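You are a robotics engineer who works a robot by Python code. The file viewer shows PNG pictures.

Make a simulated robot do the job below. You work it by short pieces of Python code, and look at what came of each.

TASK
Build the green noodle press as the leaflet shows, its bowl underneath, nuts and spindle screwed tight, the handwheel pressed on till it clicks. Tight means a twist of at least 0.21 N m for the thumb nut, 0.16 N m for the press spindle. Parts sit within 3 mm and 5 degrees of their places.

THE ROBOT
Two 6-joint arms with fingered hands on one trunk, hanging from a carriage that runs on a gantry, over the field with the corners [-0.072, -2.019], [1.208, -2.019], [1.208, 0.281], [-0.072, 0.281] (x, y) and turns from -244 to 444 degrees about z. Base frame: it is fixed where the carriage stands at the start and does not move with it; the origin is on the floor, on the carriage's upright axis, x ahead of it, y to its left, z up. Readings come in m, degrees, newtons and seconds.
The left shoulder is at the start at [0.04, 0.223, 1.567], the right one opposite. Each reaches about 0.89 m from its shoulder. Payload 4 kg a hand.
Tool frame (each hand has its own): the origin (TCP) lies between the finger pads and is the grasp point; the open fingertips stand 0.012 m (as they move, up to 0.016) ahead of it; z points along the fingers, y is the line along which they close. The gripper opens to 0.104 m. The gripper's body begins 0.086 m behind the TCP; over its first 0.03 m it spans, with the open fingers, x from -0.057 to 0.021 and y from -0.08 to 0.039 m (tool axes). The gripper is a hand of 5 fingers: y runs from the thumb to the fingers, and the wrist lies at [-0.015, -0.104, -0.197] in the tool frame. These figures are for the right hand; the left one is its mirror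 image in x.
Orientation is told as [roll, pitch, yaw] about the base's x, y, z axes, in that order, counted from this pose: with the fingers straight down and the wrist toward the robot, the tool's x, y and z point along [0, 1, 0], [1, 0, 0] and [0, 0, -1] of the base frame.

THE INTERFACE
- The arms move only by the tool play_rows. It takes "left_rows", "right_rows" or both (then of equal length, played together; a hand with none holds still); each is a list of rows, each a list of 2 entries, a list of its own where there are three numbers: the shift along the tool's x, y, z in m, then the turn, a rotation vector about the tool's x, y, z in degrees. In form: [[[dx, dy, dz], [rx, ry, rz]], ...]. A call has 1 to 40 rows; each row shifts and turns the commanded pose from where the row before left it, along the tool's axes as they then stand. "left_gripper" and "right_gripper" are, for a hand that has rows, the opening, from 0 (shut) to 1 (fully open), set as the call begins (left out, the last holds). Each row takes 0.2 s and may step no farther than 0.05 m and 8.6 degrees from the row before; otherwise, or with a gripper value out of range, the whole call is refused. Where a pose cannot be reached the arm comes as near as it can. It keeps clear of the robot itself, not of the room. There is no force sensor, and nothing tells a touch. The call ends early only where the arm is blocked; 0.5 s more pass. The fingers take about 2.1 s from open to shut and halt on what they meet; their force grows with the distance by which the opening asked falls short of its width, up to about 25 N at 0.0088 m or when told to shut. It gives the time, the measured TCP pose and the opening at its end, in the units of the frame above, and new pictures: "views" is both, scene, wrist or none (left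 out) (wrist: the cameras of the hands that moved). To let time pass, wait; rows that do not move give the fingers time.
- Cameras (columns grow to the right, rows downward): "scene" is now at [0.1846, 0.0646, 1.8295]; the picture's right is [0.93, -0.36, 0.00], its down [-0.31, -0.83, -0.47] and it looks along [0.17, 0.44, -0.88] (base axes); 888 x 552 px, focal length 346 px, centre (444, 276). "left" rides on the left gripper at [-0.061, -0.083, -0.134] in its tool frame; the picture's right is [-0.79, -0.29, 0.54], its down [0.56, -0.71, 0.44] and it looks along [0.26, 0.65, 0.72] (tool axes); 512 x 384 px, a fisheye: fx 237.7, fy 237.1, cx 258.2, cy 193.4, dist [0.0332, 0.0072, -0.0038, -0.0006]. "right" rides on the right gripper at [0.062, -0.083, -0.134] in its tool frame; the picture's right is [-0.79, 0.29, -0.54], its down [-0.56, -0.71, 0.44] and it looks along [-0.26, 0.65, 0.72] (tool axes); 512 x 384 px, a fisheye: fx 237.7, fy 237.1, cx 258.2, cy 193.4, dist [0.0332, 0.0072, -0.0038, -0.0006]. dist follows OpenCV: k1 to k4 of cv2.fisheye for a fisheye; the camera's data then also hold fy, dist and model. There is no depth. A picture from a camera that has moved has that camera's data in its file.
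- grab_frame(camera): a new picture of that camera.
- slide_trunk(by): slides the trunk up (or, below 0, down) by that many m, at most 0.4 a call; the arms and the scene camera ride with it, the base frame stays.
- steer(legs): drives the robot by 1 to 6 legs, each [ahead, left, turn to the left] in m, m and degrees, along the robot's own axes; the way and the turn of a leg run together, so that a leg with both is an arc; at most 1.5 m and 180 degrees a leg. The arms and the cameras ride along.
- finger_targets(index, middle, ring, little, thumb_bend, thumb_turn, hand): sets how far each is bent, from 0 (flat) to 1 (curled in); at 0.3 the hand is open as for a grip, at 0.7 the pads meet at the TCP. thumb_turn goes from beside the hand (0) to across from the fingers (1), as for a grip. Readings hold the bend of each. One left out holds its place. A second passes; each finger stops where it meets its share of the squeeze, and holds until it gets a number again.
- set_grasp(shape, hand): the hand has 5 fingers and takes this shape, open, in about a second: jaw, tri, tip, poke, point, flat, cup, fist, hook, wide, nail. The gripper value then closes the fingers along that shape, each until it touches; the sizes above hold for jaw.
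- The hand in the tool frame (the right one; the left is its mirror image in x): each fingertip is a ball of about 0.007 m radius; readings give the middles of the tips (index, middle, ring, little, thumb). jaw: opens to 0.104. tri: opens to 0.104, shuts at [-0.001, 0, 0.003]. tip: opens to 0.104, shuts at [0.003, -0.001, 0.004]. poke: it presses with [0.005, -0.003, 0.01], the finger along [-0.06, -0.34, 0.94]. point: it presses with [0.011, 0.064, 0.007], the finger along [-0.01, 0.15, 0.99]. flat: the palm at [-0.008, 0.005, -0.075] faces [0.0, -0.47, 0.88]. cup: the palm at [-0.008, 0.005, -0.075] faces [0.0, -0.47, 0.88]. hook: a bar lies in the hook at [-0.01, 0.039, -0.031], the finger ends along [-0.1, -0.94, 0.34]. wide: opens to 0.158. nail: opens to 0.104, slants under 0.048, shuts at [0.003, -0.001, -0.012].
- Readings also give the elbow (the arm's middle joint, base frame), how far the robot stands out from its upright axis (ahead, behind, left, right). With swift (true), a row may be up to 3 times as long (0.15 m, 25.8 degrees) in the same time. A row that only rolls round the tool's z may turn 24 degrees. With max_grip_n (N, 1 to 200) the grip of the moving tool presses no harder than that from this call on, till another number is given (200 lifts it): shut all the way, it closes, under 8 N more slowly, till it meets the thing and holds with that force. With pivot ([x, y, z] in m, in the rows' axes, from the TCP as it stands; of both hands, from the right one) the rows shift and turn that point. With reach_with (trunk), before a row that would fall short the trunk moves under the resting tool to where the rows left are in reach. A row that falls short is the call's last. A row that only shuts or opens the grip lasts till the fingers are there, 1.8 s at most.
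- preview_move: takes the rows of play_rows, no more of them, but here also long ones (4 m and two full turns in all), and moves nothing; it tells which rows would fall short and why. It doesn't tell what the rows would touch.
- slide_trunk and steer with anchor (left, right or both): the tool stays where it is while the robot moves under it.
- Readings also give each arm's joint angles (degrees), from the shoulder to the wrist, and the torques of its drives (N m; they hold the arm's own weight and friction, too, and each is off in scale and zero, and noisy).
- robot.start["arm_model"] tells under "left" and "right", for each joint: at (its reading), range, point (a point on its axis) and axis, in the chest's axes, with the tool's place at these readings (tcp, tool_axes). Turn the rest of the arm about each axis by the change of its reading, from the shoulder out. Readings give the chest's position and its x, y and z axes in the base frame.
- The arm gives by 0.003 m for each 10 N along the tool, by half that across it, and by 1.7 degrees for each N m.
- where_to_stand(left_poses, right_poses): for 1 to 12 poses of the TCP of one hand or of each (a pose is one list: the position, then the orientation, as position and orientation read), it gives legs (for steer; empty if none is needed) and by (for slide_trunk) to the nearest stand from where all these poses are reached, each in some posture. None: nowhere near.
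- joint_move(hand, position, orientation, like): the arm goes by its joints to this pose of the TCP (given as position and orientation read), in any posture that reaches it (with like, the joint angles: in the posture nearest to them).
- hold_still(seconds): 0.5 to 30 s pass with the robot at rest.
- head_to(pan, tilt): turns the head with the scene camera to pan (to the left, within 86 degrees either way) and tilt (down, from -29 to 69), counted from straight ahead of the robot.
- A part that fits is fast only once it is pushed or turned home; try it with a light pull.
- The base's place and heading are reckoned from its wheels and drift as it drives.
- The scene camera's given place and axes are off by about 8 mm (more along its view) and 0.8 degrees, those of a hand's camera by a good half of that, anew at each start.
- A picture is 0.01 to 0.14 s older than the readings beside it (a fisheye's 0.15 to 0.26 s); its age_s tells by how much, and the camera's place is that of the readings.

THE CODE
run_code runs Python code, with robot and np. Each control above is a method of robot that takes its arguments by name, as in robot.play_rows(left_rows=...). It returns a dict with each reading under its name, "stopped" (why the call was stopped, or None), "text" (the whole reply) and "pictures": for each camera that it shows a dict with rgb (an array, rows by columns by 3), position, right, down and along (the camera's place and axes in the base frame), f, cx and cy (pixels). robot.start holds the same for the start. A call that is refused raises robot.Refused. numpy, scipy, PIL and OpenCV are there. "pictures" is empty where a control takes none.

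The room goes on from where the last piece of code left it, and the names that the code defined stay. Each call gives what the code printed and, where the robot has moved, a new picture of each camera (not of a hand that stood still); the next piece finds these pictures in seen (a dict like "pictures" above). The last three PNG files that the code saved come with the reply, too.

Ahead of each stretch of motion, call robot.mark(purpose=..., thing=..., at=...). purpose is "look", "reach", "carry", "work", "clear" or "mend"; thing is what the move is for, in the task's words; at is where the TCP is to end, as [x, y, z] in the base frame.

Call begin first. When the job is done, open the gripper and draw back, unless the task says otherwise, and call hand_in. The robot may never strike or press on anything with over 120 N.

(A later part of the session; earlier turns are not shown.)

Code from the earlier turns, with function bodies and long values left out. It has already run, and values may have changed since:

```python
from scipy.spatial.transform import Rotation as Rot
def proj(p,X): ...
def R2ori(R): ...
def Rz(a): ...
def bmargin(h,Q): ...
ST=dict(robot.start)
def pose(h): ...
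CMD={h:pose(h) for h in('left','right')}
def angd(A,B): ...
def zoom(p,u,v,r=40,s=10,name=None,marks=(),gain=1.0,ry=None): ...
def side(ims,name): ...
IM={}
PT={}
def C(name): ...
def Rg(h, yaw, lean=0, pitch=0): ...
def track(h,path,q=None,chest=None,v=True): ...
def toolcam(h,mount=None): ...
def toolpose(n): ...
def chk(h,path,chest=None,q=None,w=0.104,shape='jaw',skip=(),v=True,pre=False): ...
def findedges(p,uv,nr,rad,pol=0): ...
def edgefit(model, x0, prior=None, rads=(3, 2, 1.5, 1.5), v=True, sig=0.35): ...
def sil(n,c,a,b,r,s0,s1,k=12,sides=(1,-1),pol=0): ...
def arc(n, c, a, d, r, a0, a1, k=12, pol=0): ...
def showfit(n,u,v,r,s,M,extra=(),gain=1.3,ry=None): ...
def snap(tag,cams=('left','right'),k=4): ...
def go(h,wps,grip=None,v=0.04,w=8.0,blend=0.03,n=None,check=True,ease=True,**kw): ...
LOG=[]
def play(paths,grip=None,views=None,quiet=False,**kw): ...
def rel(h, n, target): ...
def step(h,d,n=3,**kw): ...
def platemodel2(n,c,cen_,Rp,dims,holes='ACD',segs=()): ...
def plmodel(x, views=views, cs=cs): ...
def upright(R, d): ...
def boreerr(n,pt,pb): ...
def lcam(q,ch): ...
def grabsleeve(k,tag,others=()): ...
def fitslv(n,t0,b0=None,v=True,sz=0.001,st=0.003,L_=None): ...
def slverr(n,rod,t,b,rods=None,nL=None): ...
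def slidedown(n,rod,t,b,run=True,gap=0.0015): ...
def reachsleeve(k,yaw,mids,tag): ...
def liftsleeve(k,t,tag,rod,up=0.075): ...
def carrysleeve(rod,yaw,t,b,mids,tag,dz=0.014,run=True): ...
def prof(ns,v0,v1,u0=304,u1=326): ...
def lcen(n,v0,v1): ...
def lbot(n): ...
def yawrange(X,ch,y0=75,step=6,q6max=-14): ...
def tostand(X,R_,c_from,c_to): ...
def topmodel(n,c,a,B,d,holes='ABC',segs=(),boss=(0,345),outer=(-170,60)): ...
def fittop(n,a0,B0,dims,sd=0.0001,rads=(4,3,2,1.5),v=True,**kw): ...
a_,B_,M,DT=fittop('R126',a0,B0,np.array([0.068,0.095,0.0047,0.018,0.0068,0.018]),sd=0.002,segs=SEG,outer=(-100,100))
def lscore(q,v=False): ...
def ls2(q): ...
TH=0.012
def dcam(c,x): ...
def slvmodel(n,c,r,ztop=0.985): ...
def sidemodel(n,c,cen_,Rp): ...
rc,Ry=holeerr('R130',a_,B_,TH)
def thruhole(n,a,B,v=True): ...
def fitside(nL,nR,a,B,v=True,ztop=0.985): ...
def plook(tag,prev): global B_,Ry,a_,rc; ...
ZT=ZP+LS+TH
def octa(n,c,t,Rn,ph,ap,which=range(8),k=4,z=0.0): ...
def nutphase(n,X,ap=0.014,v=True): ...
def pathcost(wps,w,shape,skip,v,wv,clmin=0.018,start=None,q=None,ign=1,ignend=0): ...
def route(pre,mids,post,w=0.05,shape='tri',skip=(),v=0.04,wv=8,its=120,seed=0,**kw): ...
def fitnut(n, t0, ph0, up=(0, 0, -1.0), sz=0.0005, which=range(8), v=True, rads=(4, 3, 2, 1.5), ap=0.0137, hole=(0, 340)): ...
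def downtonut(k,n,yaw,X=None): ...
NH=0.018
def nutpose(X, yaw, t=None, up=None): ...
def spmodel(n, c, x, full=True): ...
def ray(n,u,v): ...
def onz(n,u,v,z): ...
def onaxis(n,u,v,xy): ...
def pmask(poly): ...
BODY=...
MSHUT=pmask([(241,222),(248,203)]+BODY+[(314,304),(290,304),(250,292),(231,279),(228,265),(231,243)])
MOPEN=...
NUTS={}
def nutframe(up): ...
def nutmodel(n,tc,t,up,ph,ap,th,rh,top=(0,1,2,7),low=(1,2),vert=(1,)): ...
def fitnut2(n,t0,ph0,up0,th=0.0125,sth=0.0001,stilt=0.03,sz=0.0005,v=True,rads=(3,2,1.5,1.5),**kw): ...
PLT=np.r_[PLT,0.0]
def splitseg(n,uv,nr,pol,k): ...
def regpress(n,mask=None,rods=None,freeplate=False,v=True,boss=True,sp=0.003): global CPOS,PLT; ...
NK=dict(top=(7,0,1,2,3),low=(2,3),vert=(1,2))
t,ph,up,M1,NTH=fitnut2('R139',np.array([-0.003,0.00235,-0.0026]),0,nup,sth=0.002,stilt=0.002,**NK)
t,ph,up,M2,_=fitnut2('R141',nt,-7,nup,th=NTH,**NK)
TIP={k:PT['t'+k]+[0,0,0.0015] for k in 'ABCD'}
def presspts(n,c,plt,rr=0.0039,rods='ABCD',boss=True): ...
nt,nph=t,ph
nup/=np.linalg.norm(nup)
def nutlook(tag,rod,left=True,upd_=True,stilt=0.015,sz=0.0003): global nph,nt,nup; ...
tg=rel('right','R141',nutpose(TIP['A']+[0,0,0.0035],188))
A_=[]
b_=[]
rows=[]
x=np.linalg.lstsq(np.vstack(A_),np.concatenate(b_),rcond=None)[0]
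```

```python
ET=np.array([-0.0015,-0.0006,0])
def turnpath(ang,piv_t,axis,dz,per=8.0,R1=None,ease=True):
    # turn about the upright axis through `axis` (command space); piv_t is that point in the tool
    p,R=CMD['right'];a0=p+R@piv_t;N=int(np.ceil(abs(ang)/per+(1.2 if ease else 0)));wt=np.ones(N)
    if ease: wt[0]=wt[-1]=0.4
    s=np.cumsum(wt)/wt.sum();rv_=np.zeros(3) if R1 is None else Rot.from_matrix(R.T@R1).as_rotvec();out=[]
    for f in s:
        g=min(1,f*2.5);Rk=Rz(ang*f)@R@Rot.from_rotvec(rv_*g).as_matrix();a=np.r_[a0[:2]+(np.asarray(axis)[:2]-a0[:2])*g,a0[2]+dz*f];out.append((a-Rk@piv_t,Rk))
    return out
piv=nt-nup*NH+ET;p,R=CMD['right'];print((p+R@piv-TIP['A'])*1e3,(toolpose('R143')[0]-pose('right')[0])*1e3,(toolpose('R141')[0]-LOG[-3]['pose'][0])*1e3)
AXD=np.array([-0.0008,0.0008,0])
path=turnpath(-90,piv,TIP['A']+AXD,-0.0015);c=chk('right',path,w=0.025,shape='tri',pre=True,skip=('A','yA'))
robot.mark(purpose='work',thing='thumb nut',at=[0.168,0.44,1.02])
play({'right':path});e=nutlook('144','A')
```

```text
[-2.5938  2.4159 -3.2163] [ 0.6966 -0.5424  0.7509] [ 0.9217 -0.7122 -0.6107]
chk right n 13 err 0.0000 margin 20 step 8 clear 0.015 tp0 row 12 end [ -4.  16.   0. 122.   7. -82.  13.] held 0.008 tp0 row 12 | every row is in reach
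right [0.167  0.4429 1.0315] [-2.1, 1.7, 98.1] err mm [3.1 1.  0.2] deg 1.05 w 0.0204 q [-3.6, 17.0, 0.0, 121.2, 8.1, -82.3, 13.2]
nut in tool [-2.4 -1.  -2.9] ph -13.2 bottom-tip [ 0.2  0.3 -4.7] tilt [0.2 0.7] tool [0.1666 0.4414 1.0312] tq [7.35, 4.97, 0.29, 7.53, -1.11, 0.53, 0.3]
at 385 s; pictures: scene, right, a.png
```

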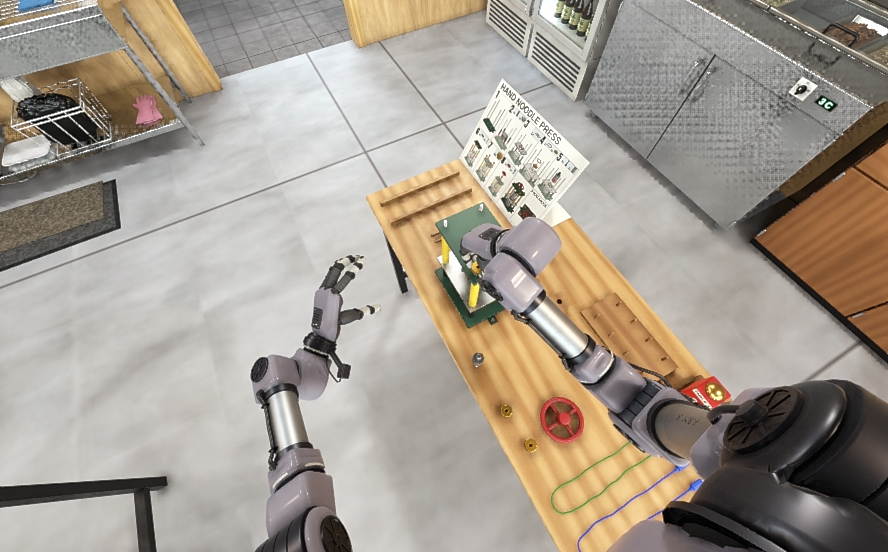

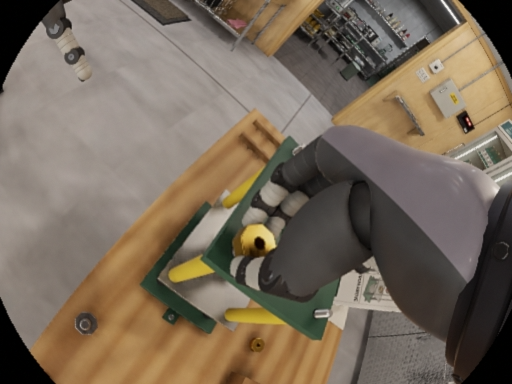

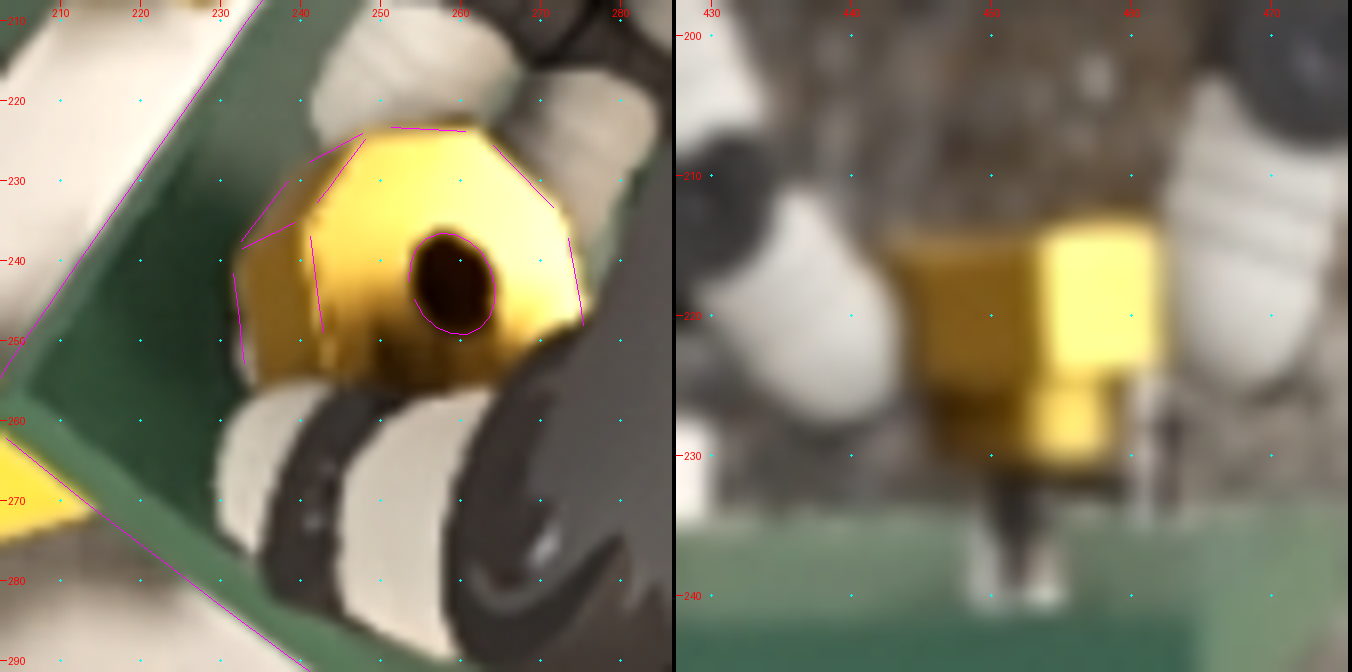

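```python
piv=nt-nup*NH+ET
path=turnpath(-80,piv,TIP['A']+AXD+[-0.0003,-0.0002,0],-0.003);c=chk('right',path,w=0.025,shape='tri',pre=True,skip=('A','yA'));assert c['ok']
play({'right':path});e=nutlook('145','A')
```

```text
chk right n 12 err 0.0000 margin 10 step 7 clear 0.012 tp0 row 11 end [  13.   -4.    0.   98.  -42. -105.   72.] held 0.005 tp0 row 11 | every row is in reach
right [0.1702 0.446  1.0285] [-2.9, 0.9, 18.0] err mm [2.3 1.  0.2] deg 0.79 w 0.0203 q [12.9, -3.3, 0.0, 97.6, -41.3, -106.3, 72.3]
nut in tool [-3.5 -2.1 -3.1] ph -6.2 bottom-tip [ 0.6  1.  -7.5] tilt [-1.5  2.1] tool [0.1697 0.4457 1.028 ] tq [12.28, 2.97, -0.48, 7.4, -1.87, 0.46, 0.47]
at 388 s; pictures: scene, right, a.png
```

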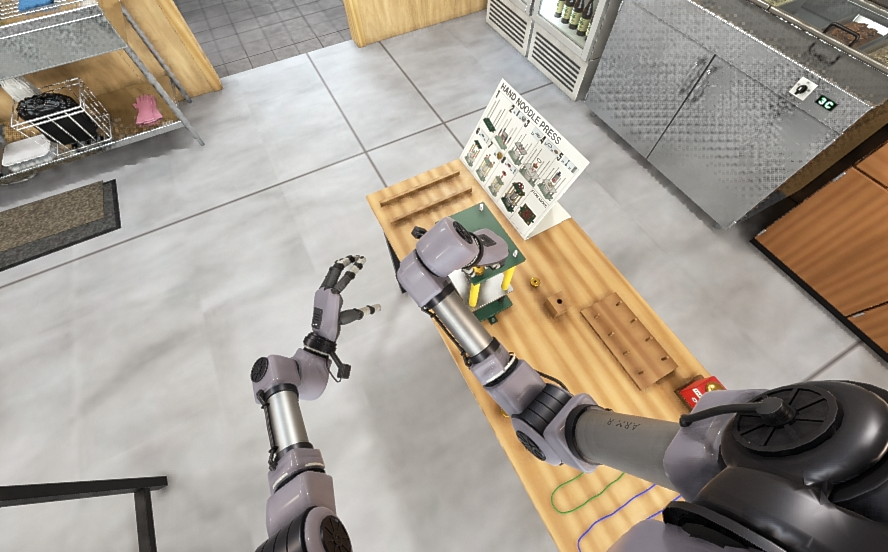

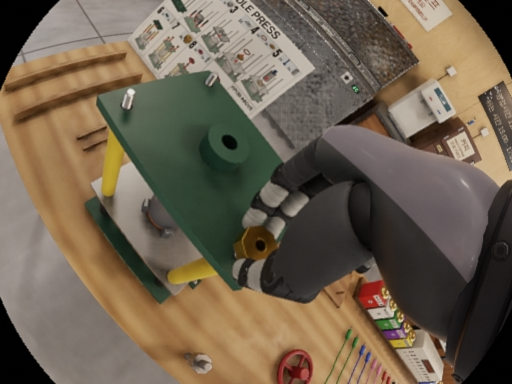

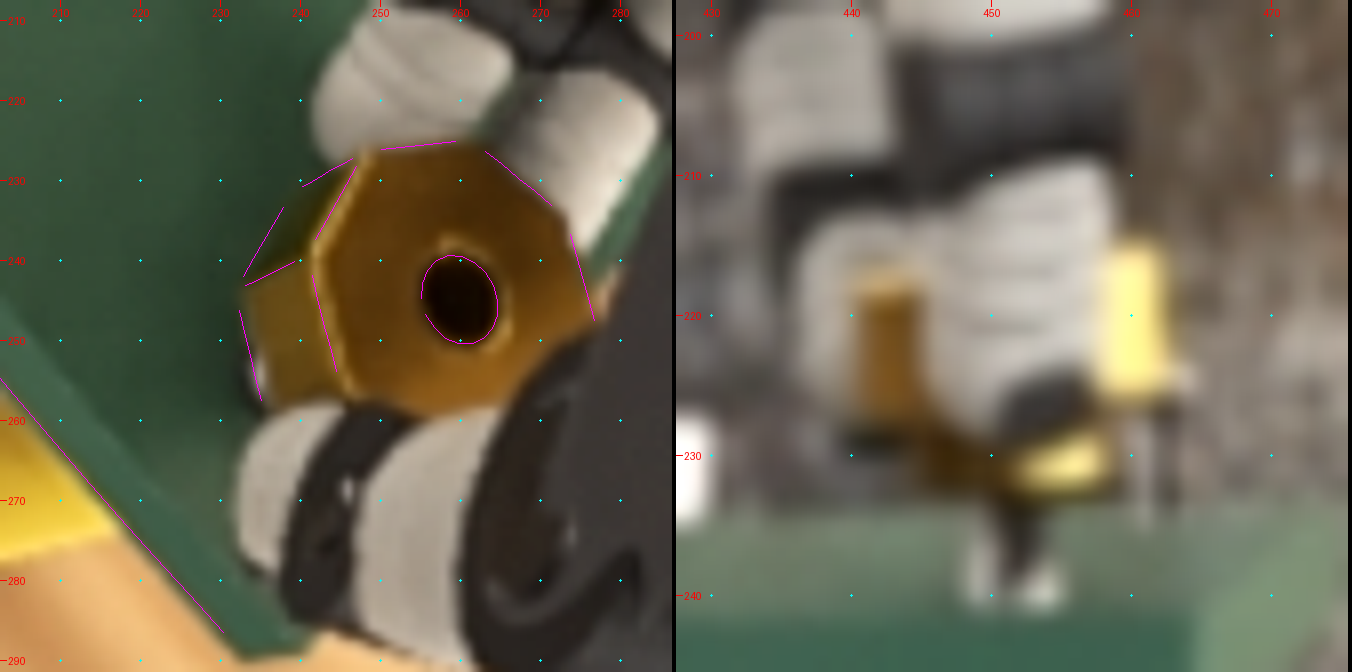

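```python
NG=np.array([-0.002,-0.001,0.0])     # where the nut's axis lies in the closed hand
def axpose(rod_xy,yaw,z):
    R_=Rg('right',yaw);return (np.r_[np.asarray(rod_xy)[:2],z]-R_@(NG+ET),R_)
def yawnow(): return R2ori(CMD['right'][1])[2]%360 if R2ori(CMD['right'][1])[2]<-60 else R2ori(CMD['right'][1])[2]
def rollpath(ax,y0,y1,z0,z1,per):
    N=int(np.ceil(abs(y1-y0)/per+1.0));wt=np.ones(N);wt[0]=wt[-1]=0.5;s=np.cumsum(wt)/wt.sum()
    return [axpose(ax,y0+(y1-y0)*f,z0+(z1-z0)*f) for f in s]
def windback(ax,y1,z1=None,g=0.46,per=17,pre_rows=True):
    p,R=CMD['right'];y0=yawnow();z1=p[2] if z1 is None else z1
    path=[(p,R)];a=axpose(ax,y0,p[2])
    if angd(a[1],R)>0.05: y0+=7;path.append(axpose(ax,y0,p[2]))
    path+=rollpath(ax,y0,y1,p[2],z1,per)
    Q,E=track('right',path,v=False);assert E.max()<0.002 and bmargin('right',Q).min()>3,(E.max(),bmargin('right',Q).min())
    play({'right':path},{'right':g},max_grip_n=200)
AX=TIP['A']+AXD
try: windback(AX,192)
except robot.Refused as ex_: print('refused',ex_)
def openlook(tag,rod,left=True):
    snap(tag,cams=('left','right') if left else('right',));n='R'+tag;M=regpress(n,mask=MOPEN,v=False);pm,Rm=toolpose(n);c=C(n);best_=None
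    # the nut stands on the rod: its height and heading
    for z0 in np.arange(ZT+0.016,ZT+0.035,0.003):
      for ph0 in(-15,0,15):
        def model(x): return nutmodel(n,toolcam('right'),Rm.T@(np.r_[x[:3]]-pm),Rm[2],x[3]*10,0.0138,NTH,0.0041,**NK)
        x=edgefit(model,[*TIP[rod][:2],z0,np.radians(ph0)/10],prior=lambda y:(y[:2]-TIP[rod][:2])/0.0003,rads=(3,1.5),v=False)
        sc=sum(np.clip(findedges(IM[n],uv,nr,0.6,pol)[1],0,25).sum() for _,uv,nr,pol in model(x))
        if best_ is None or sc>best_[0]: best_=(sc,x,model(x))
    _,x,M2=best_;t=Rm.T@(x[:3]-pm)
    print('nut top z %.4f gap to plate %.1f'%(x[2],(x[2]-NH-ZT-PLT[3])*1e3),'off',((x[:2]-TIP[rod][:2])*1e3).round(1),'in tool',(t*1e3).round(1),'ph %.1f'%np.degrees(x[3]*10),'tool',pm.round(4),'tq',ST['right_joint torques'])
    ims=[showfit(n,245,250,42,8,M+M2)]
    if left: ims.append(zoom(IM['L'+tag],*(proj(C('L138'),TIP[rod])+[0,0]),24,14,gain=1.5))
    side(ims,'a.png');return x[2],t,np.degrees(x[3]*10)
zt,t,ph=openlook('146','A')
```

```text
right [0.1712 0.4377 1.0287] [0.5, -0.3, -168.4] err mm [4.1 0.3 0.4] deg 0.71 w 0.0476 q [12.9, 35.5, 0.0, 99.7, 75.0, -101.7, -70.2]
nut top z 1.0290 gap to plate 7.1 off [0.1 0. ] in tool [-3.   1.3 -0.4] ph -33.5 tool [0.1707 0.4377 1.0286] tq [11.28, 9.18, -0.3, 6.64, 0.0, 0.33, 0.24]
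at 392 s; pictures: scene, right, a.png
```

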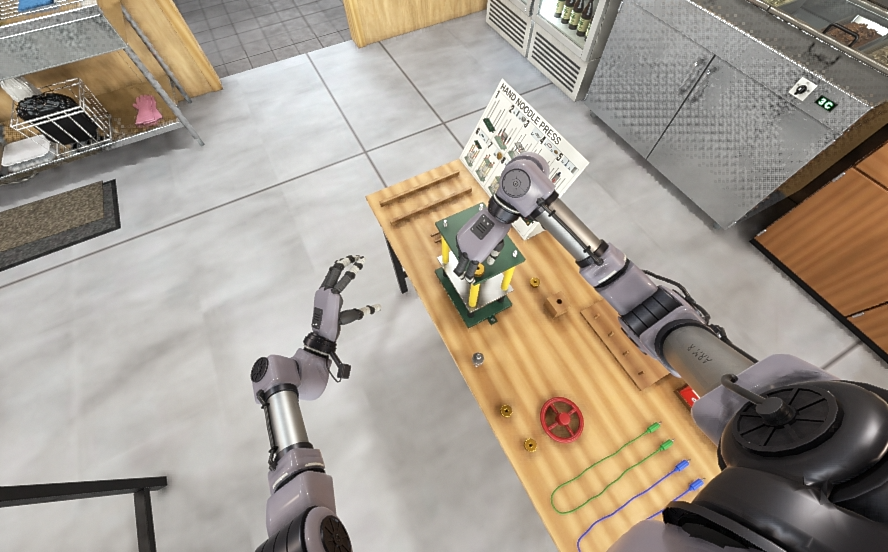

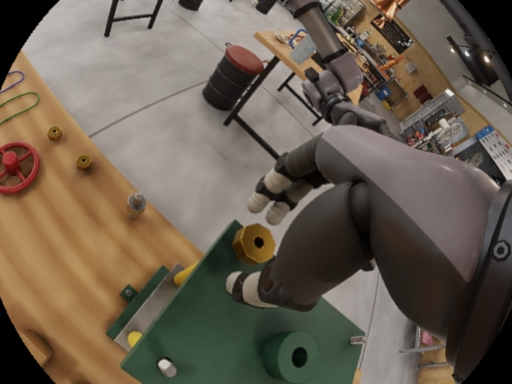

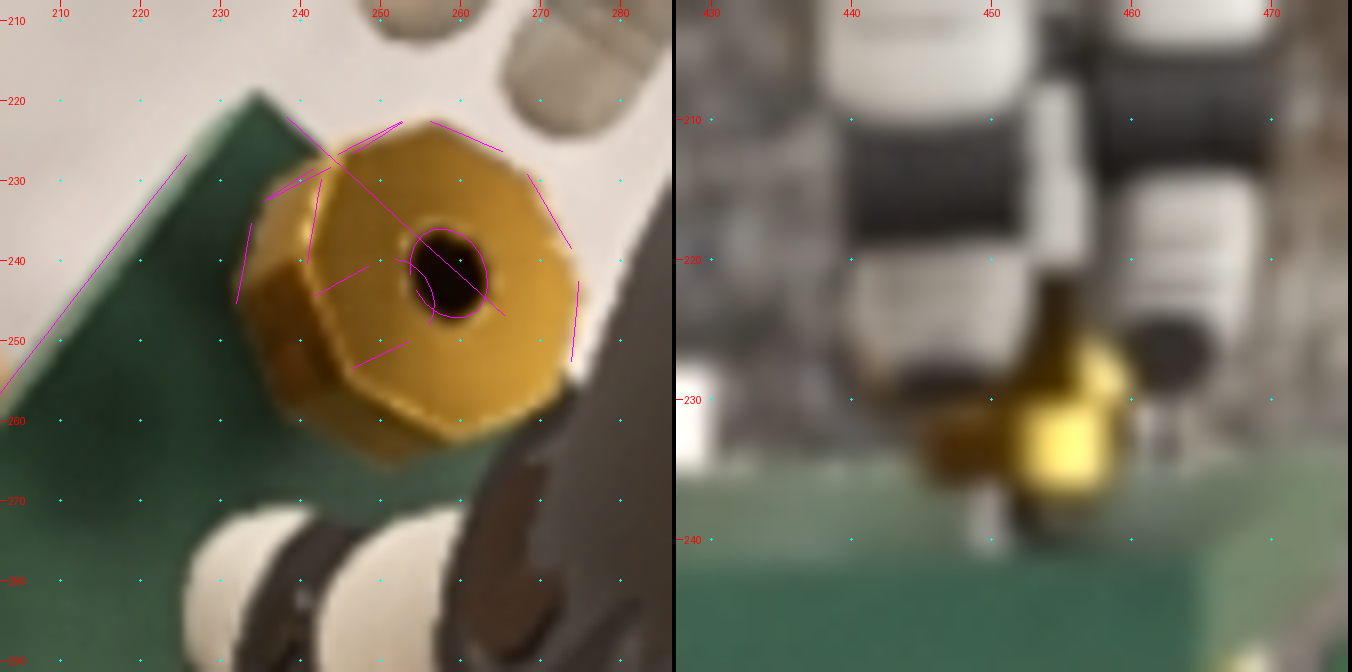

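```python
MOPEN=pmask([(245,205),(250,185)]+BODY+[(316,315),(255,316),(228,308),(220,295),(224,280),(232,262),(226,243),(234,222)])
NUTS['A']=1
def stroke(ax,y1,dz0,dz,N_=14,per=12,close=True):
    p,R=CMD['right'];y0=yawnow();z=p[2]+dz0
    if close:
        if abs(dz0)>0.0008: play({'right':[axpose(ax,y0,z)]},{'right':0.36},quiet=True,max_grip_n=200)
        else: z=p[2]
        play({'right':[CMD['right']]},{'right':0.0},quiet=True,max_grip_n=N_);print('shut',ST['right_grip_width'],ST['right_fingertips'],ST['right_joint torques'],ST['time'])
    path=rollpath(ax,y0,y1,z,z+dz,per);Q,E=track('right',path,v=False);assert E.max()<0.002 and bmargin('right',Q).min()>3,(E.max(),bmargin('right',Q).min())
    play({'right':path},max_grip_n=N_);print(ST['right_fingertips'],ST['time'])
def shutlook(tag,rod,left=True,zs=None):
    snap(tag,cams=('left','right') if left else('right',));n='R'+tag;M=regpress(n,mask=MSHUT,v=False);return _nutonrod(tag,rod,M,left,zs)
def _nutonrod(tag,rod,M,left,zs=None):
    n='R'+tag;pm,Rm=toolpose(n);best_=None
    for z0 in (np.arange(ZT+0.017,ZT+0.030,0.003) if zs is None else zs):
      for ph0 in(-15,0,15):
        def model(x): return nutmodel(n,toolcam('right'),Rm.T@(np.r_[x[:3]]-pm),Rm[2],x[3]*10,0.0138,NTH,0.0041,**NK)
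        x=edgefit(model,[*TIP[rod][:2],z0,np.radians(ph0)/10],prior=lambda y:(y[:2]-TIP[rod][:2])/0.0003,rads=(3,1.5),v=False)
        x[3]=((x[3]*10+np.pi/8)%(np.pi/4)-np.pi/8)/10
        x=edgefit(model,x,prior=lambda y:(y[:2]-TIP[rod][:2])/0.0003,rads=(1.5,),v=False)
        sc=sum(np.clip(findedges(IM[n],uv,nr,0.6,pol)[1],0,25).sum() for _,uv,nr,pol in model(x))
        if best_ is None or sc>best_[0]: best_=(sc,x,model(x))
    _,x,M2=best_;t=Rm.T@(x[:3]-pm);ph=np.degrees(x[3]*10);yw=R2ori(Rm)[2]
    print('nut top z %.4f gap %.1f'%(x[2],(x[2]-NH-ZT-PLT[3])*1e3),'off',((x[:2]-TIP[rod][:2])*1e3).round(1),'in tool',(t*1e3).round(1),'ph %.1f'%ph,'world ph %.1f'%((ph+yw)%45),'tool',pm.round(4),'yaw %.1f'%yw,'tq',ST['right_joint torques'])
    ims=[showfit(n,245,250,42,8,M+M2)]
    if left: ims.append(zoom(IM['L'+tag],*(proj(C('L138'),TIP[rod])+[0,0]),24,14,gain=1.5))
    side(ims,'a.png');return x[2],t,ph
def openlook(tag,rod,left=True,zs=None):
    snap(tag,cams=('left','right') if left else('right',));M=regpress('R'+tag,mask=MOPEN,v=False);return _nutonrod(tag,rod,M,left,zs)
M=regpress('R146',mask=MOPEN,v=False);_nutonrod('146','A',M,True)
AX=TIP['A']+[-0.0014,0.0008,0]
stroke(AX,12,-0.003,-0.003)
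zt,t,ph=shutlook('147','A')
```

```text
nut top z 1.0285 gap 6.6 off [0.1 0.2] in tool [-3.2  1.3 -0.1] ph -1.9 world ph 9.8 tool [0.1707 0.4377 1.0285] yaw -168.3 tq [11.28, 9.18, -0.3, 6.64, 0.0, 0.33, 0.24]
shut 0.0244 [[0.0068, 0.0171, 0.0044], [-0.0099, 0.0204, 0.0024], [-0.026, -0.0068, -0.0603], [-0.0418, -0.0104, -0.0657], [0.0005, -0.0188, 0.0017]] [13.31, 10.64, -0.02, 5.36, -0.36, 0.29, 0.33] 394.0
right [0.1678 0.4461 1.0234] [-0.1, 0.4, 11.5] err mm [-0.4  1.2  1.1] deg 0.65 w 0.0234 q [13.1, -3.9, 0.0, 96.1, -42.5, -106.7, 79.9]
[[0.0063, 0.0141, 0.0032], [-0.0098, 0.0178, 0.003], [-0.0268, -0.0042, -0.0658], [-0.0429, -0.0068, -0.071], [-0.0009, -0.0197, 0.0022]] 397.7
nut top z 1.0273 gap 5.3 off [-0.  0.] in tool [-5.8 -0.9 -2.7] ph -0.7 world ph 11.0 tool [0.1684 0.4462 1.0245] yaw 11.7 tq [10.78, 3.69, 0.23, 5.59, -2.06, 0.37, 0.35]
at 398 s; pictures: scene, right, a.png
```

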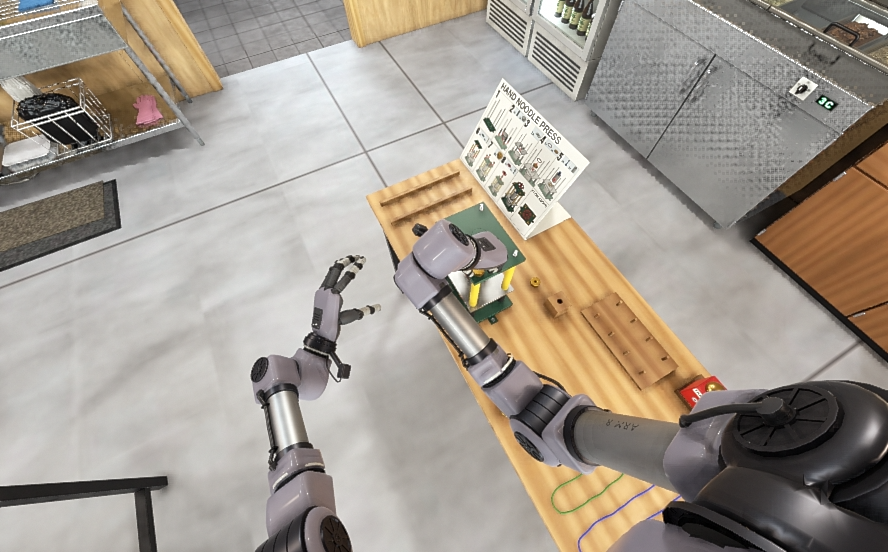

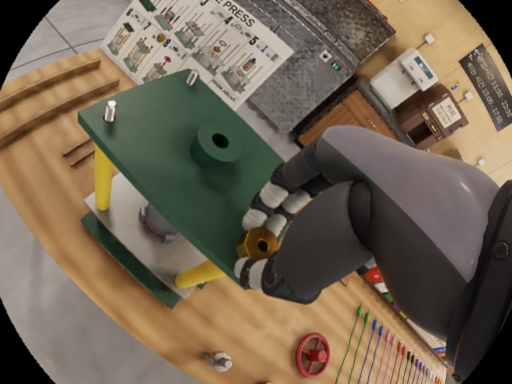

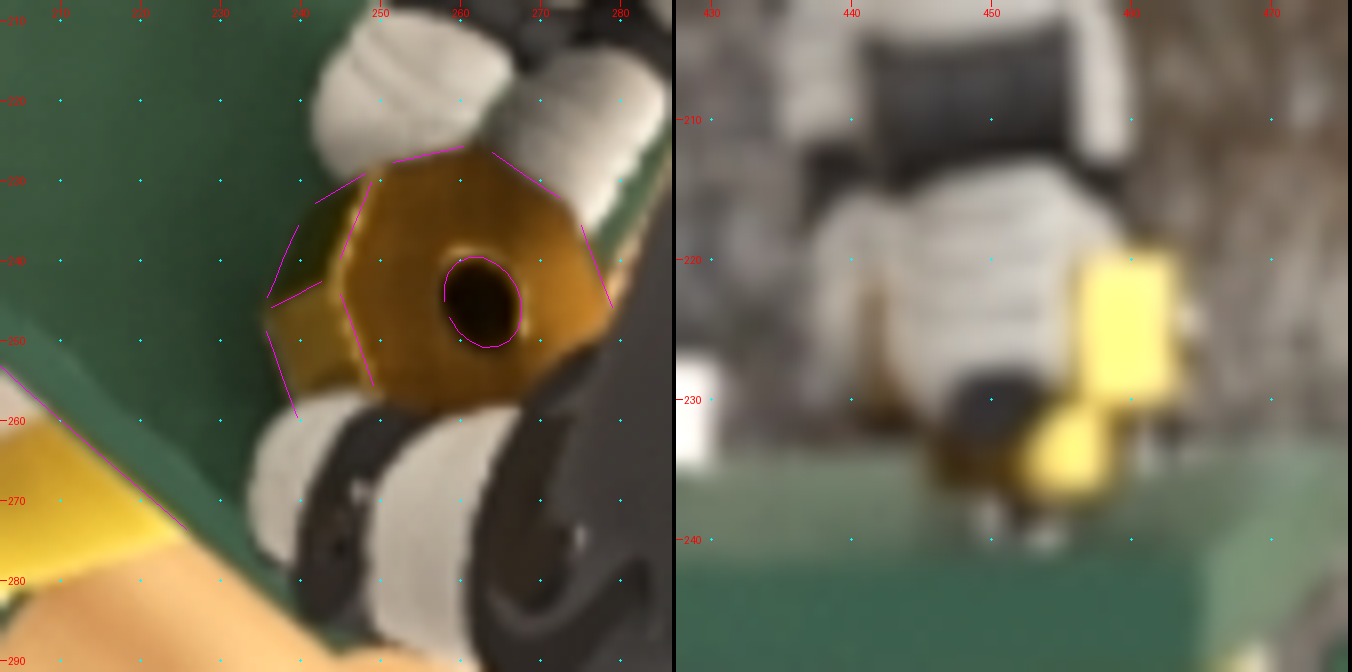

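```python
CORR={'y':[12,100,192],'x':[-0.003,-0.0006,-0.001],'v':[0,0,0.0015]}
def axpose(rod_xy,yaw,z):
    R_=Rg('right',yaw);c=np.array([np.interp(yaw,CORR['y'],CORR['x']),np.interp(yaw,CORR['y'],CORR['v']),0]);return (np.r_[np.asarray(rod_xy)[:2],z]-R_@(NG+ET-c),R_)
def lgap(n,u0,u1,v0=222,v1=246):
    im=IM[n]['rgb'].astype(float);y=im[v0:v1,u0:u1].mean(1);return (y[:,0]-y[:,2]).round().astype(int)
def lplate(n,u0=425,u1=436):
    y=IM[n]['rgb'].astype(float)[236:247,u0:u1,0].mean(1);h=(y[1:3].mean()+y[-2:].mean())/2;i=np.where(y<h)[0][0];return 236+i-(h-y[i])/(y[i-1]-y[i])
def lbottom(n,u0=453,u1=457):
    y=lgap(n,u0,u1,226,246).astype(float);j=4+np.argmax(y[4:]);h=y[j]/2;i=j+np.where(y[j:]<h)[0][0];return 226+i-(h-y[i])/(y[i-1]-y[i])
for n in('L144','L145','L146','L147'): print(n,round(lplate(n)-lbottom(n),2))
windback(AX,192,z1=CMD['right'][0][2]+0.0003)
zt,t,ph=openlook('148','A');print(round(lplate('L148')-lbottom('L148'),2))
stroke(AX,12,0,-0.001)
zt,t,ph=shutlook('149','A');print(round(lplate('L149')-lbottom('L149'),2))
```

```text
L144 10.37
L145 8.58
L146 5.1
L147 4.46
right [0.1671 0.4388 1.0231] [0.6, -0.1, -168.4] err mm [2.3 0.8 0.5] deg 0.73 w 0.047 q [13.2, 34.2, 0.0, 98.9, 73.5, -102.2, -71.0]
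nut top z 1.0276 gap 5.7 off [0.1 0.3] in tool [-2.4 -1.3 -5.2] ph -0.6 world ph 11.1 tool [0.1681 0.4379 1.0224] yaw -168.3 tq [12.15, 9.72, -0.32, 6.4, -0.16, 0.32, 0.32]
4.51
shut 0.0219 [[0.0071, 0.016, 0.0043], [-0.0107, 0.0179, 0.0047], [-0.0261, -0.0065, -0.0592], [-0.0421, -0.009, -0.0656], [0.0001, -0.0209, 0.0025]] [12.48, 10.71, -0.28, 6.84, -0.14, 0.44, 0.45] 403.5
right [0.1692 0.4449 1.0208] [-0.2, 0.0, 11.4] err mm [ 0.4  3.  -0.8] deg 0.63 w 0.0213 q [12.4, -3.9, 0.0, 96.3, -42.8, -106.3, 80.2]
[[0.0072, 0.0138, 0.0042], [-0.0098, 0.0152, 0.004], [-0.0273, -0.0053, -0.0655], [-0.0431, -0.0071, -0.0715], [-0.0004, -0.0207, 0.0032]] 407.1
nut top z 1.0262 gap 4.2 off [-0.1  0. ] in tool [-4.2 -2.  -4.6] ph -3.9 world ph 8.2 tool [0.1698 0.4448 1.0215] yaw 12.1 tq [10.52, 3.81, -0.32, 6.62, -2.61, -0.62, 0.3]
3.2
at 407 s; pictures: scene, a.png
```

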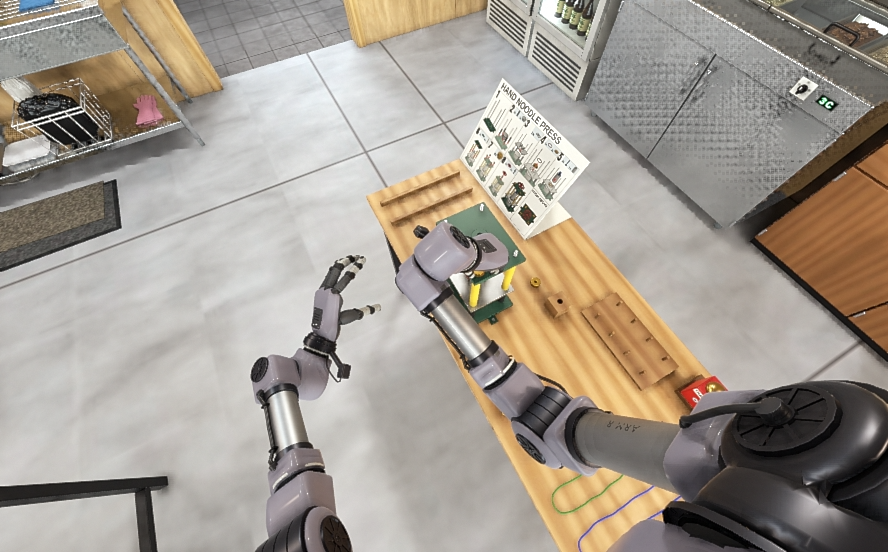

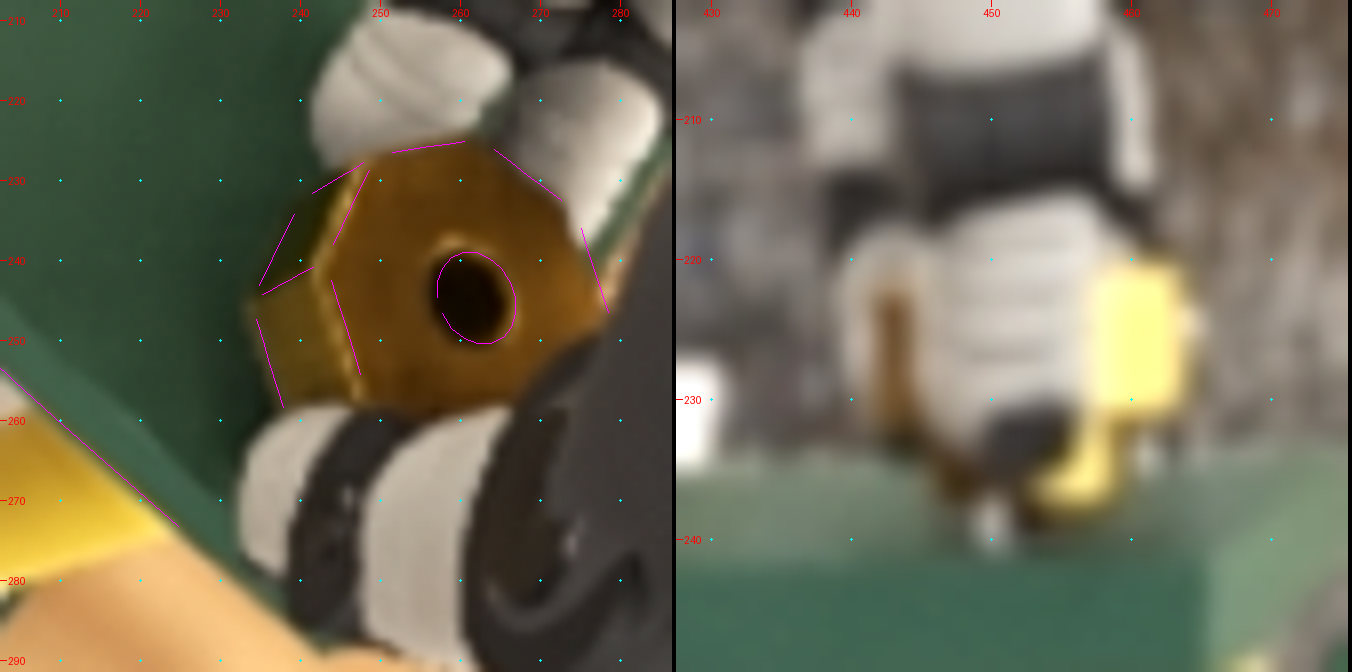

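```python
CORR['x']=[-0.0018,-0.0006,-0.001]
windback(AX,192,z1=1.0225)
zt,t,ph=openlook('150','A');print(round(lplate('L150')-lbottom('L150'),2))
stroke(AX,12,0,-0.0012)
zt,t,ph=shutlook('151','A');print(round(lplate('L151')-lbottom('L151'),2))
```

```text
right [0.1672 0.4392 1.0212] [0.6, -0.1, -168.1] err mm [ 2.4  1.2 -1.3] deg 0.62 w 0.0489 q [13.3, 34.0, 0.0, 98.6, 73.2, -102.2, -71.3]
nut top z 1.0268 gap 4.9 off [-0.   0.2] in tool [-1.7 -0.5 -5.6] ph -23.7 world ph 32.7 tool [0.1686 0.4387 1.0212] yaw -168.6 tq [12.52, 9.24, 0.62, 5.99, -0.18, 0.17, 0.4]
3.78
shut 0.0235 [[0.0068, 0.0169, 0.0029], [-0.0101, 0.0175, 0.0035], [-0.0254, -0.007, -0.0622], [-0.0426, -0.0098, -0.0674], [-0.0002, -0.0191, 0.002]] [11.76, 9.15, 0.04, 5.91, -0.11, 0.12, 0.4] 413.3
right [0.1712 0.4439 1.0215] [-0.2, 0.1, 11.2] err mm [2.6 0.8 0.2] deg 0.83 w 0.0212 q [12.6, -3.9, 0.0, 96.0, -42.7, -106.5, 80.4]
[[0.0071, 0.0135, 0.0032], [-0.0096, 0.0158, 0.003], [-0.0273, -0.0037, -0.0661], [-0.0435, -0.0067, -0.071], [-0.0011, -0.021, 0.0026]] 417.0
nut top z 1.0251 gap 3.2 off [-0.1  0.5] in tool [-3.8 -1.7 -3.9] ph -1.5 world ph 10.4 tool [0.1695 0.4448 1.0212] yaw 11.8 tq [11.44, 2.25, -0.26, 6.78, -2.27, 0.06, 0.44]
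2.65
at 417 s; pictures: scene, a.png
```

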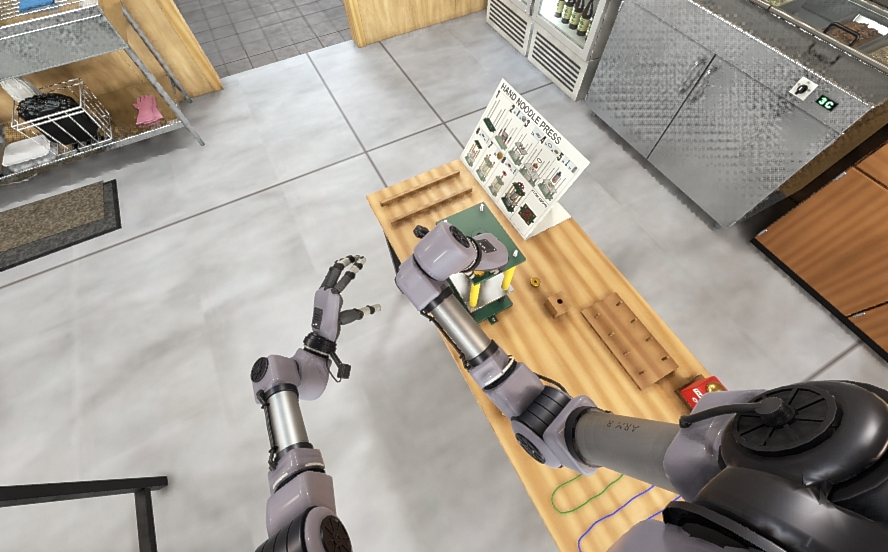

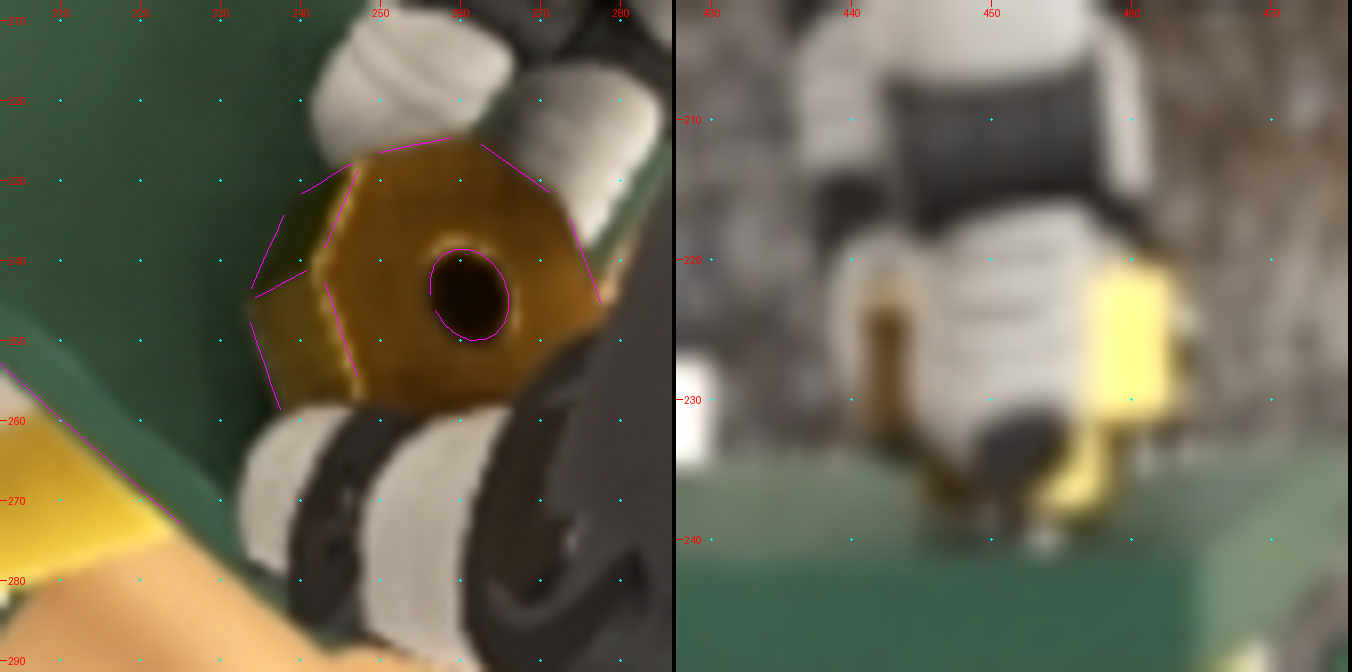

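```python
def cycle(rod,tag,y0=192,y1=12,z=1.0222,dz=-0.001,N_=14,g=0.5,per=12,lg=True):
    windback(AX,y0,z1=z,g=g)
    r0=openlook(tag,rod)
    if lg: print('  left gap',round(lplate('L'+tag)-lbottom('L'+tag),2))
    stroke(AX,y1,0,dz,N_=N_,per=per)
    r1=shutlook(tag+'s',rod)
    if lg: print('  left gap',round(lplate('L'+tag+'s')-lbottom('L'+tag+'s'),2))
    return r0,r1
cycle('A','152');cycle('A','153',z=1.0217)
```

```text
right [0.168  0.4393 1.0215] [0.6, -0.2, -168.3] err mm [ 3.2  1.3 -0.7] deg 0.70 w 0.0525 q [13.4, 34.1, 0.0, 98.4, 73.5, -102.2, -71.2]
nut top z 1.0261 gap 4.1 off [0.1 0.2] in tool [-1.7 -0.6 -5.1] ph -0.6 world ph 11.1 tool [0.1685 0.4388 1.021 ] yaw -168.2 tq [11.31, 9.81, -0.09, 6.01, -0.07, 0.17, 0.37]
  left gap 3.4
shut 0.0235 [[0.0064, 0.0188, 0.0038], [-0.0098, 0.0191, 0.0035], [-0.0254, -0.0071, -0.0559], [-0.0412, -0.0102, -0.0636], [0.0004, -0.0206, 0.0028]] [11.82, 9.84, -0.26, 6.28, 0.08, 0.38, 0.32] 423.4
right [0.1706 0.4437 1.0202] [-0.2, 0.0, 11.6] err mm [ 2.   0.6 -1. ] deg 0.45 w 0.0204 q [12.5, -3.9, 0.0, 96.0, -42.8, -106.2, 80.2]
[[0.0063, 0.0147, 0.0029], [-0.0108, 0.0152, 0.0034], [-0.0273, -0.0039, -0.0657], [-0.0431, -0.0067, -0.0702], [-0.0018, -0.0204, 0.0031]] 427.2
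nut top z 1.0252 gap 3.3 off [-0.1  0.1] in tool [-2.5 -2.3 -4.5] ph 2.9 world ph 14.4 tool [0.1705 0.4433 1.0207] yaw 11.6 tq [11.6, 3.82, -0.01, 6.46, -1.95, 1.2, 0.6]
  left gap 2.3
right [0.1684 0.4391 1.0197] [0.6, -0.3, -168.3] err mm [ 3.6  1.1 -2. ] deg 0.73 w 0.0521 q [13.1, 34.1, 0.0, 98.4, 73.5, -101.9, -71.6]
nut top z 1.0263 gap 4.4 off [-0.7 -2.4] in tool [-2.5  0.2 -5.6] ph 6.1 world ph 17.4 tool [0.1687 0.4355 1.0207] yaw -168.6 tq [11.48, 9.76, 0.37, 5.86, -0.02, 0.24, 0.31]
  left gap 2.65
shut 0.0233 [[0.0077, 0.0178, 0.005], [-0.0099, 0.0175, 0.004], [-0.0261, -0.0077, -0.0608], [-0.042, -0.0105, -0.0661], [-0.0003, -0.0204, 0.0037]] [12.21, 9.65, 0.04, 5.67, -0.01, 0.28, 0.36] 433.5
right [0.1703 0.4435 1.0195] [0.1, 0.2, 11.3] err mm [ 1.7  0.4 -1.2] deg 0.74 w 0.0233 q [12.3, -3.8, 0.0, 96.0, -42.6, -106.0, 80.6]
[[0.0071, 0.0145, 0.0028], [-0.0104, 0.0151, 0.0027], [-0.0263, -0.0041, -0.066], [-0.0432, -0.0066, -0.0708], [-0.001, -0.0217, 0.0031]] 437.2
nut top z 1.0241 gap 2.2 off [-0.1  0.2] in tool [-3.4 -2.4 -5.6] ph 7.3 world ph 19.0 tool [0.1703 0.4443 1.0185] yaw 11.7 tq [12.01, 3.8, 0.08, 7.18, -2.73, 0.27, 0.43]
  left gap 1.69
at 437 s; pictures: scene, a.png
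```

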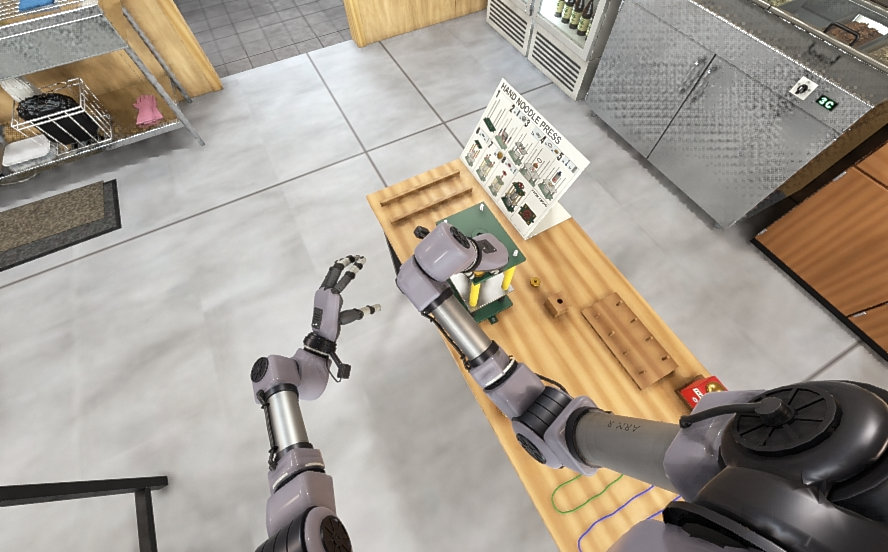

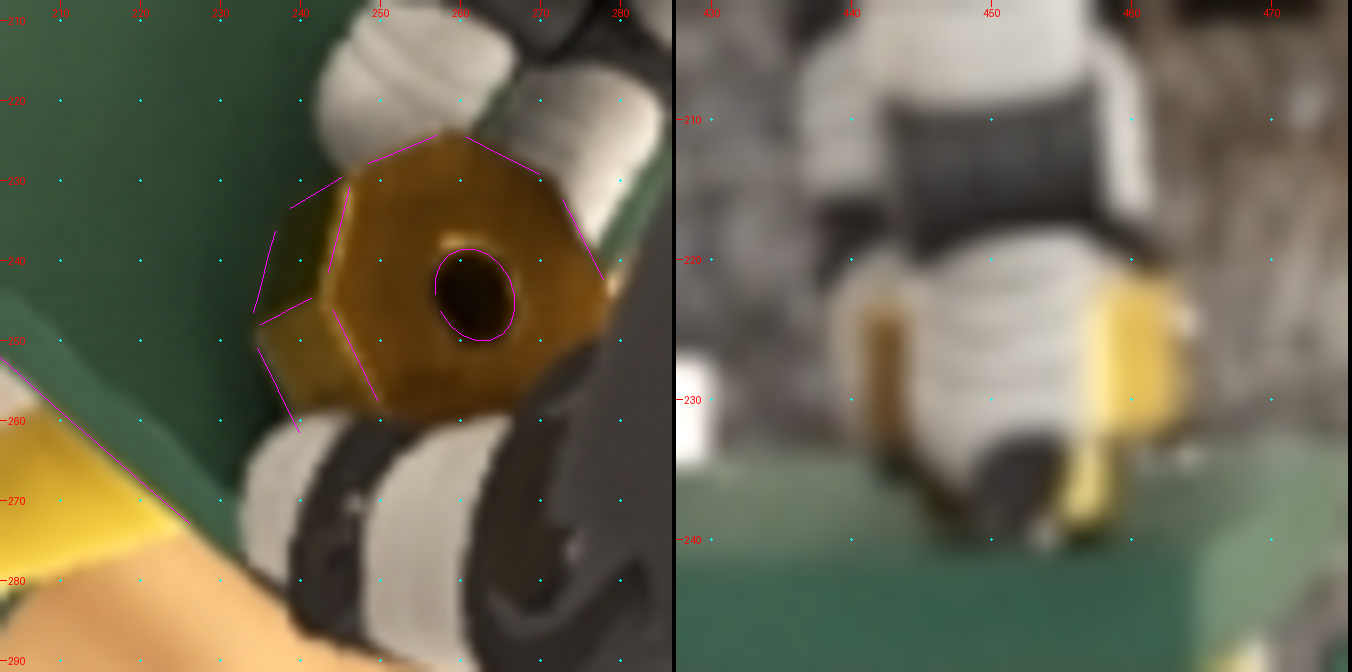

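```python
cycle('A','154',z=1.022,dz=-0.0005);cycle('A','155',z=1.022,dz=-0.0005)
```

```text
right [0.1678 0.44   1.0196] [0.4, -0.4, -168.4] err mm [ 3.   2.  -2.4] deg 0.69 w 0.0515 q [13.0, 34.3, 0.0, 98.5, 73.6, -101.5, -71.5]
nut top z 1.0251 gap 3.2 off [0.1 0.3] in tool [-1.1 -0.7 -5. ] ph -17.5 world ph 38.9 tool [0.1683 0.4394 1.0201] yaw -168.5 tq [11.8, 9.38, 0.38, 6.24, -0.23, 0.29, 0.43]
  left gap 2.35
shut 0.0203 [[0.007, 0.0168, 0.0044], [-0.0098, 0.0165, 0.0044], [-0.026, -0.0077, -0.0618], [-0.0417, -0.0087, -0.0672], [0.0002, -0.0198, 0.0025]] [11.31, 10.78, 0.15, 5.8, -0.27, 0.13, 0.38] 443.6
right [0.1701 0.4424 1.0182] [-0.3, 0.1, 11.1] err mm [ 1.5 -0.7 -3.3] deg 0.95 w 0.02 q [12.4, -4.0, 0.0, 95.9, -42.9, -106.3, 80.6]
[[0.0068, 0.0149, 0.0041], [-0.0107, 0.0133, 0.004], [-0.0269, -0.0038, -0.0655], [-0.0436, -0.0075, -0.0715], [-0.0004, -0.0216, 0.0028]] 447.3
nut top z 1.0235 gap 1.5 off [-0.   0.2] in tool [-1.9 -1.7 -3.7] ph 10.4 world ph 21.9 tool [0.17   0.4427 1.0197] yaw 11.5 tq [13.24, 2.03, 0.21, 6.85, -1.74, 0.5, 0.51]
  left gap 1.38
right [0.1682 0.4412 1.0197] [0.5, -0.2, -168.5] err mm [ 3.4  3.2 -2.3] deg 0.73 w 0.0519 q [13.1, 34.2, 0.0, 98.4, 73.5, -101.7, -71.5]
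nut top z 1.0246 gap 2.7 off [0.  0.3] in tool [-1.6 -0.6 -5.7] ph -25.3 world ph 31.5 tool [0.1685 0.4388 1.0189] yaw -168.2 tq [11.9, 9.79, -0.22, 6.31, 0.03, 0.33, 0.4]
  left gap 1.8
shut 0.0221 [[0.0072, 0.0171, 0.0042], [-0.0106, 0.0164, 0.0036], [-0.0255, -0.0072, -0.0612], [-0.0421, -0.0093, -0.0664], [-0.0001, -0.0204, 0.0039]] [11.24, 10.29, 0.12, 5.61, -0.22, 0.24, 0.34] 453.8
right [0.17   0.4417 1.0188] [-0.8, 0.5, 11.0] err mm [ 1.4 -1.4 -2.7] deg 1.37 w 0.0216 q [12.6, -3.7, 0.0, 95.8, -42.4, -106.9, 80.4]
[[0.007, 0.0152, 0.0028], [-0.0099, 0.0137, 0.0028], [-0.0269, -0.0047, -0.0662], [-0.0424, -0.0067, -0.0704], [-0.001, -0.0219, 0.0031]] 457.4
nut top z 1.0211 gap -0.9 off [-0.2  0.7] in tool [-2.5 -0.6 -1.3] ph 11.3 world ph 23.3 tool [0.1686 0.4436 1.0197] yaw 11.9 tq [13.37, 4.11, -0.06, 6.91, -2.62, 0.93, 0.51]
  left gap 0.97
at 457 s; pictures: scene, a.png
```

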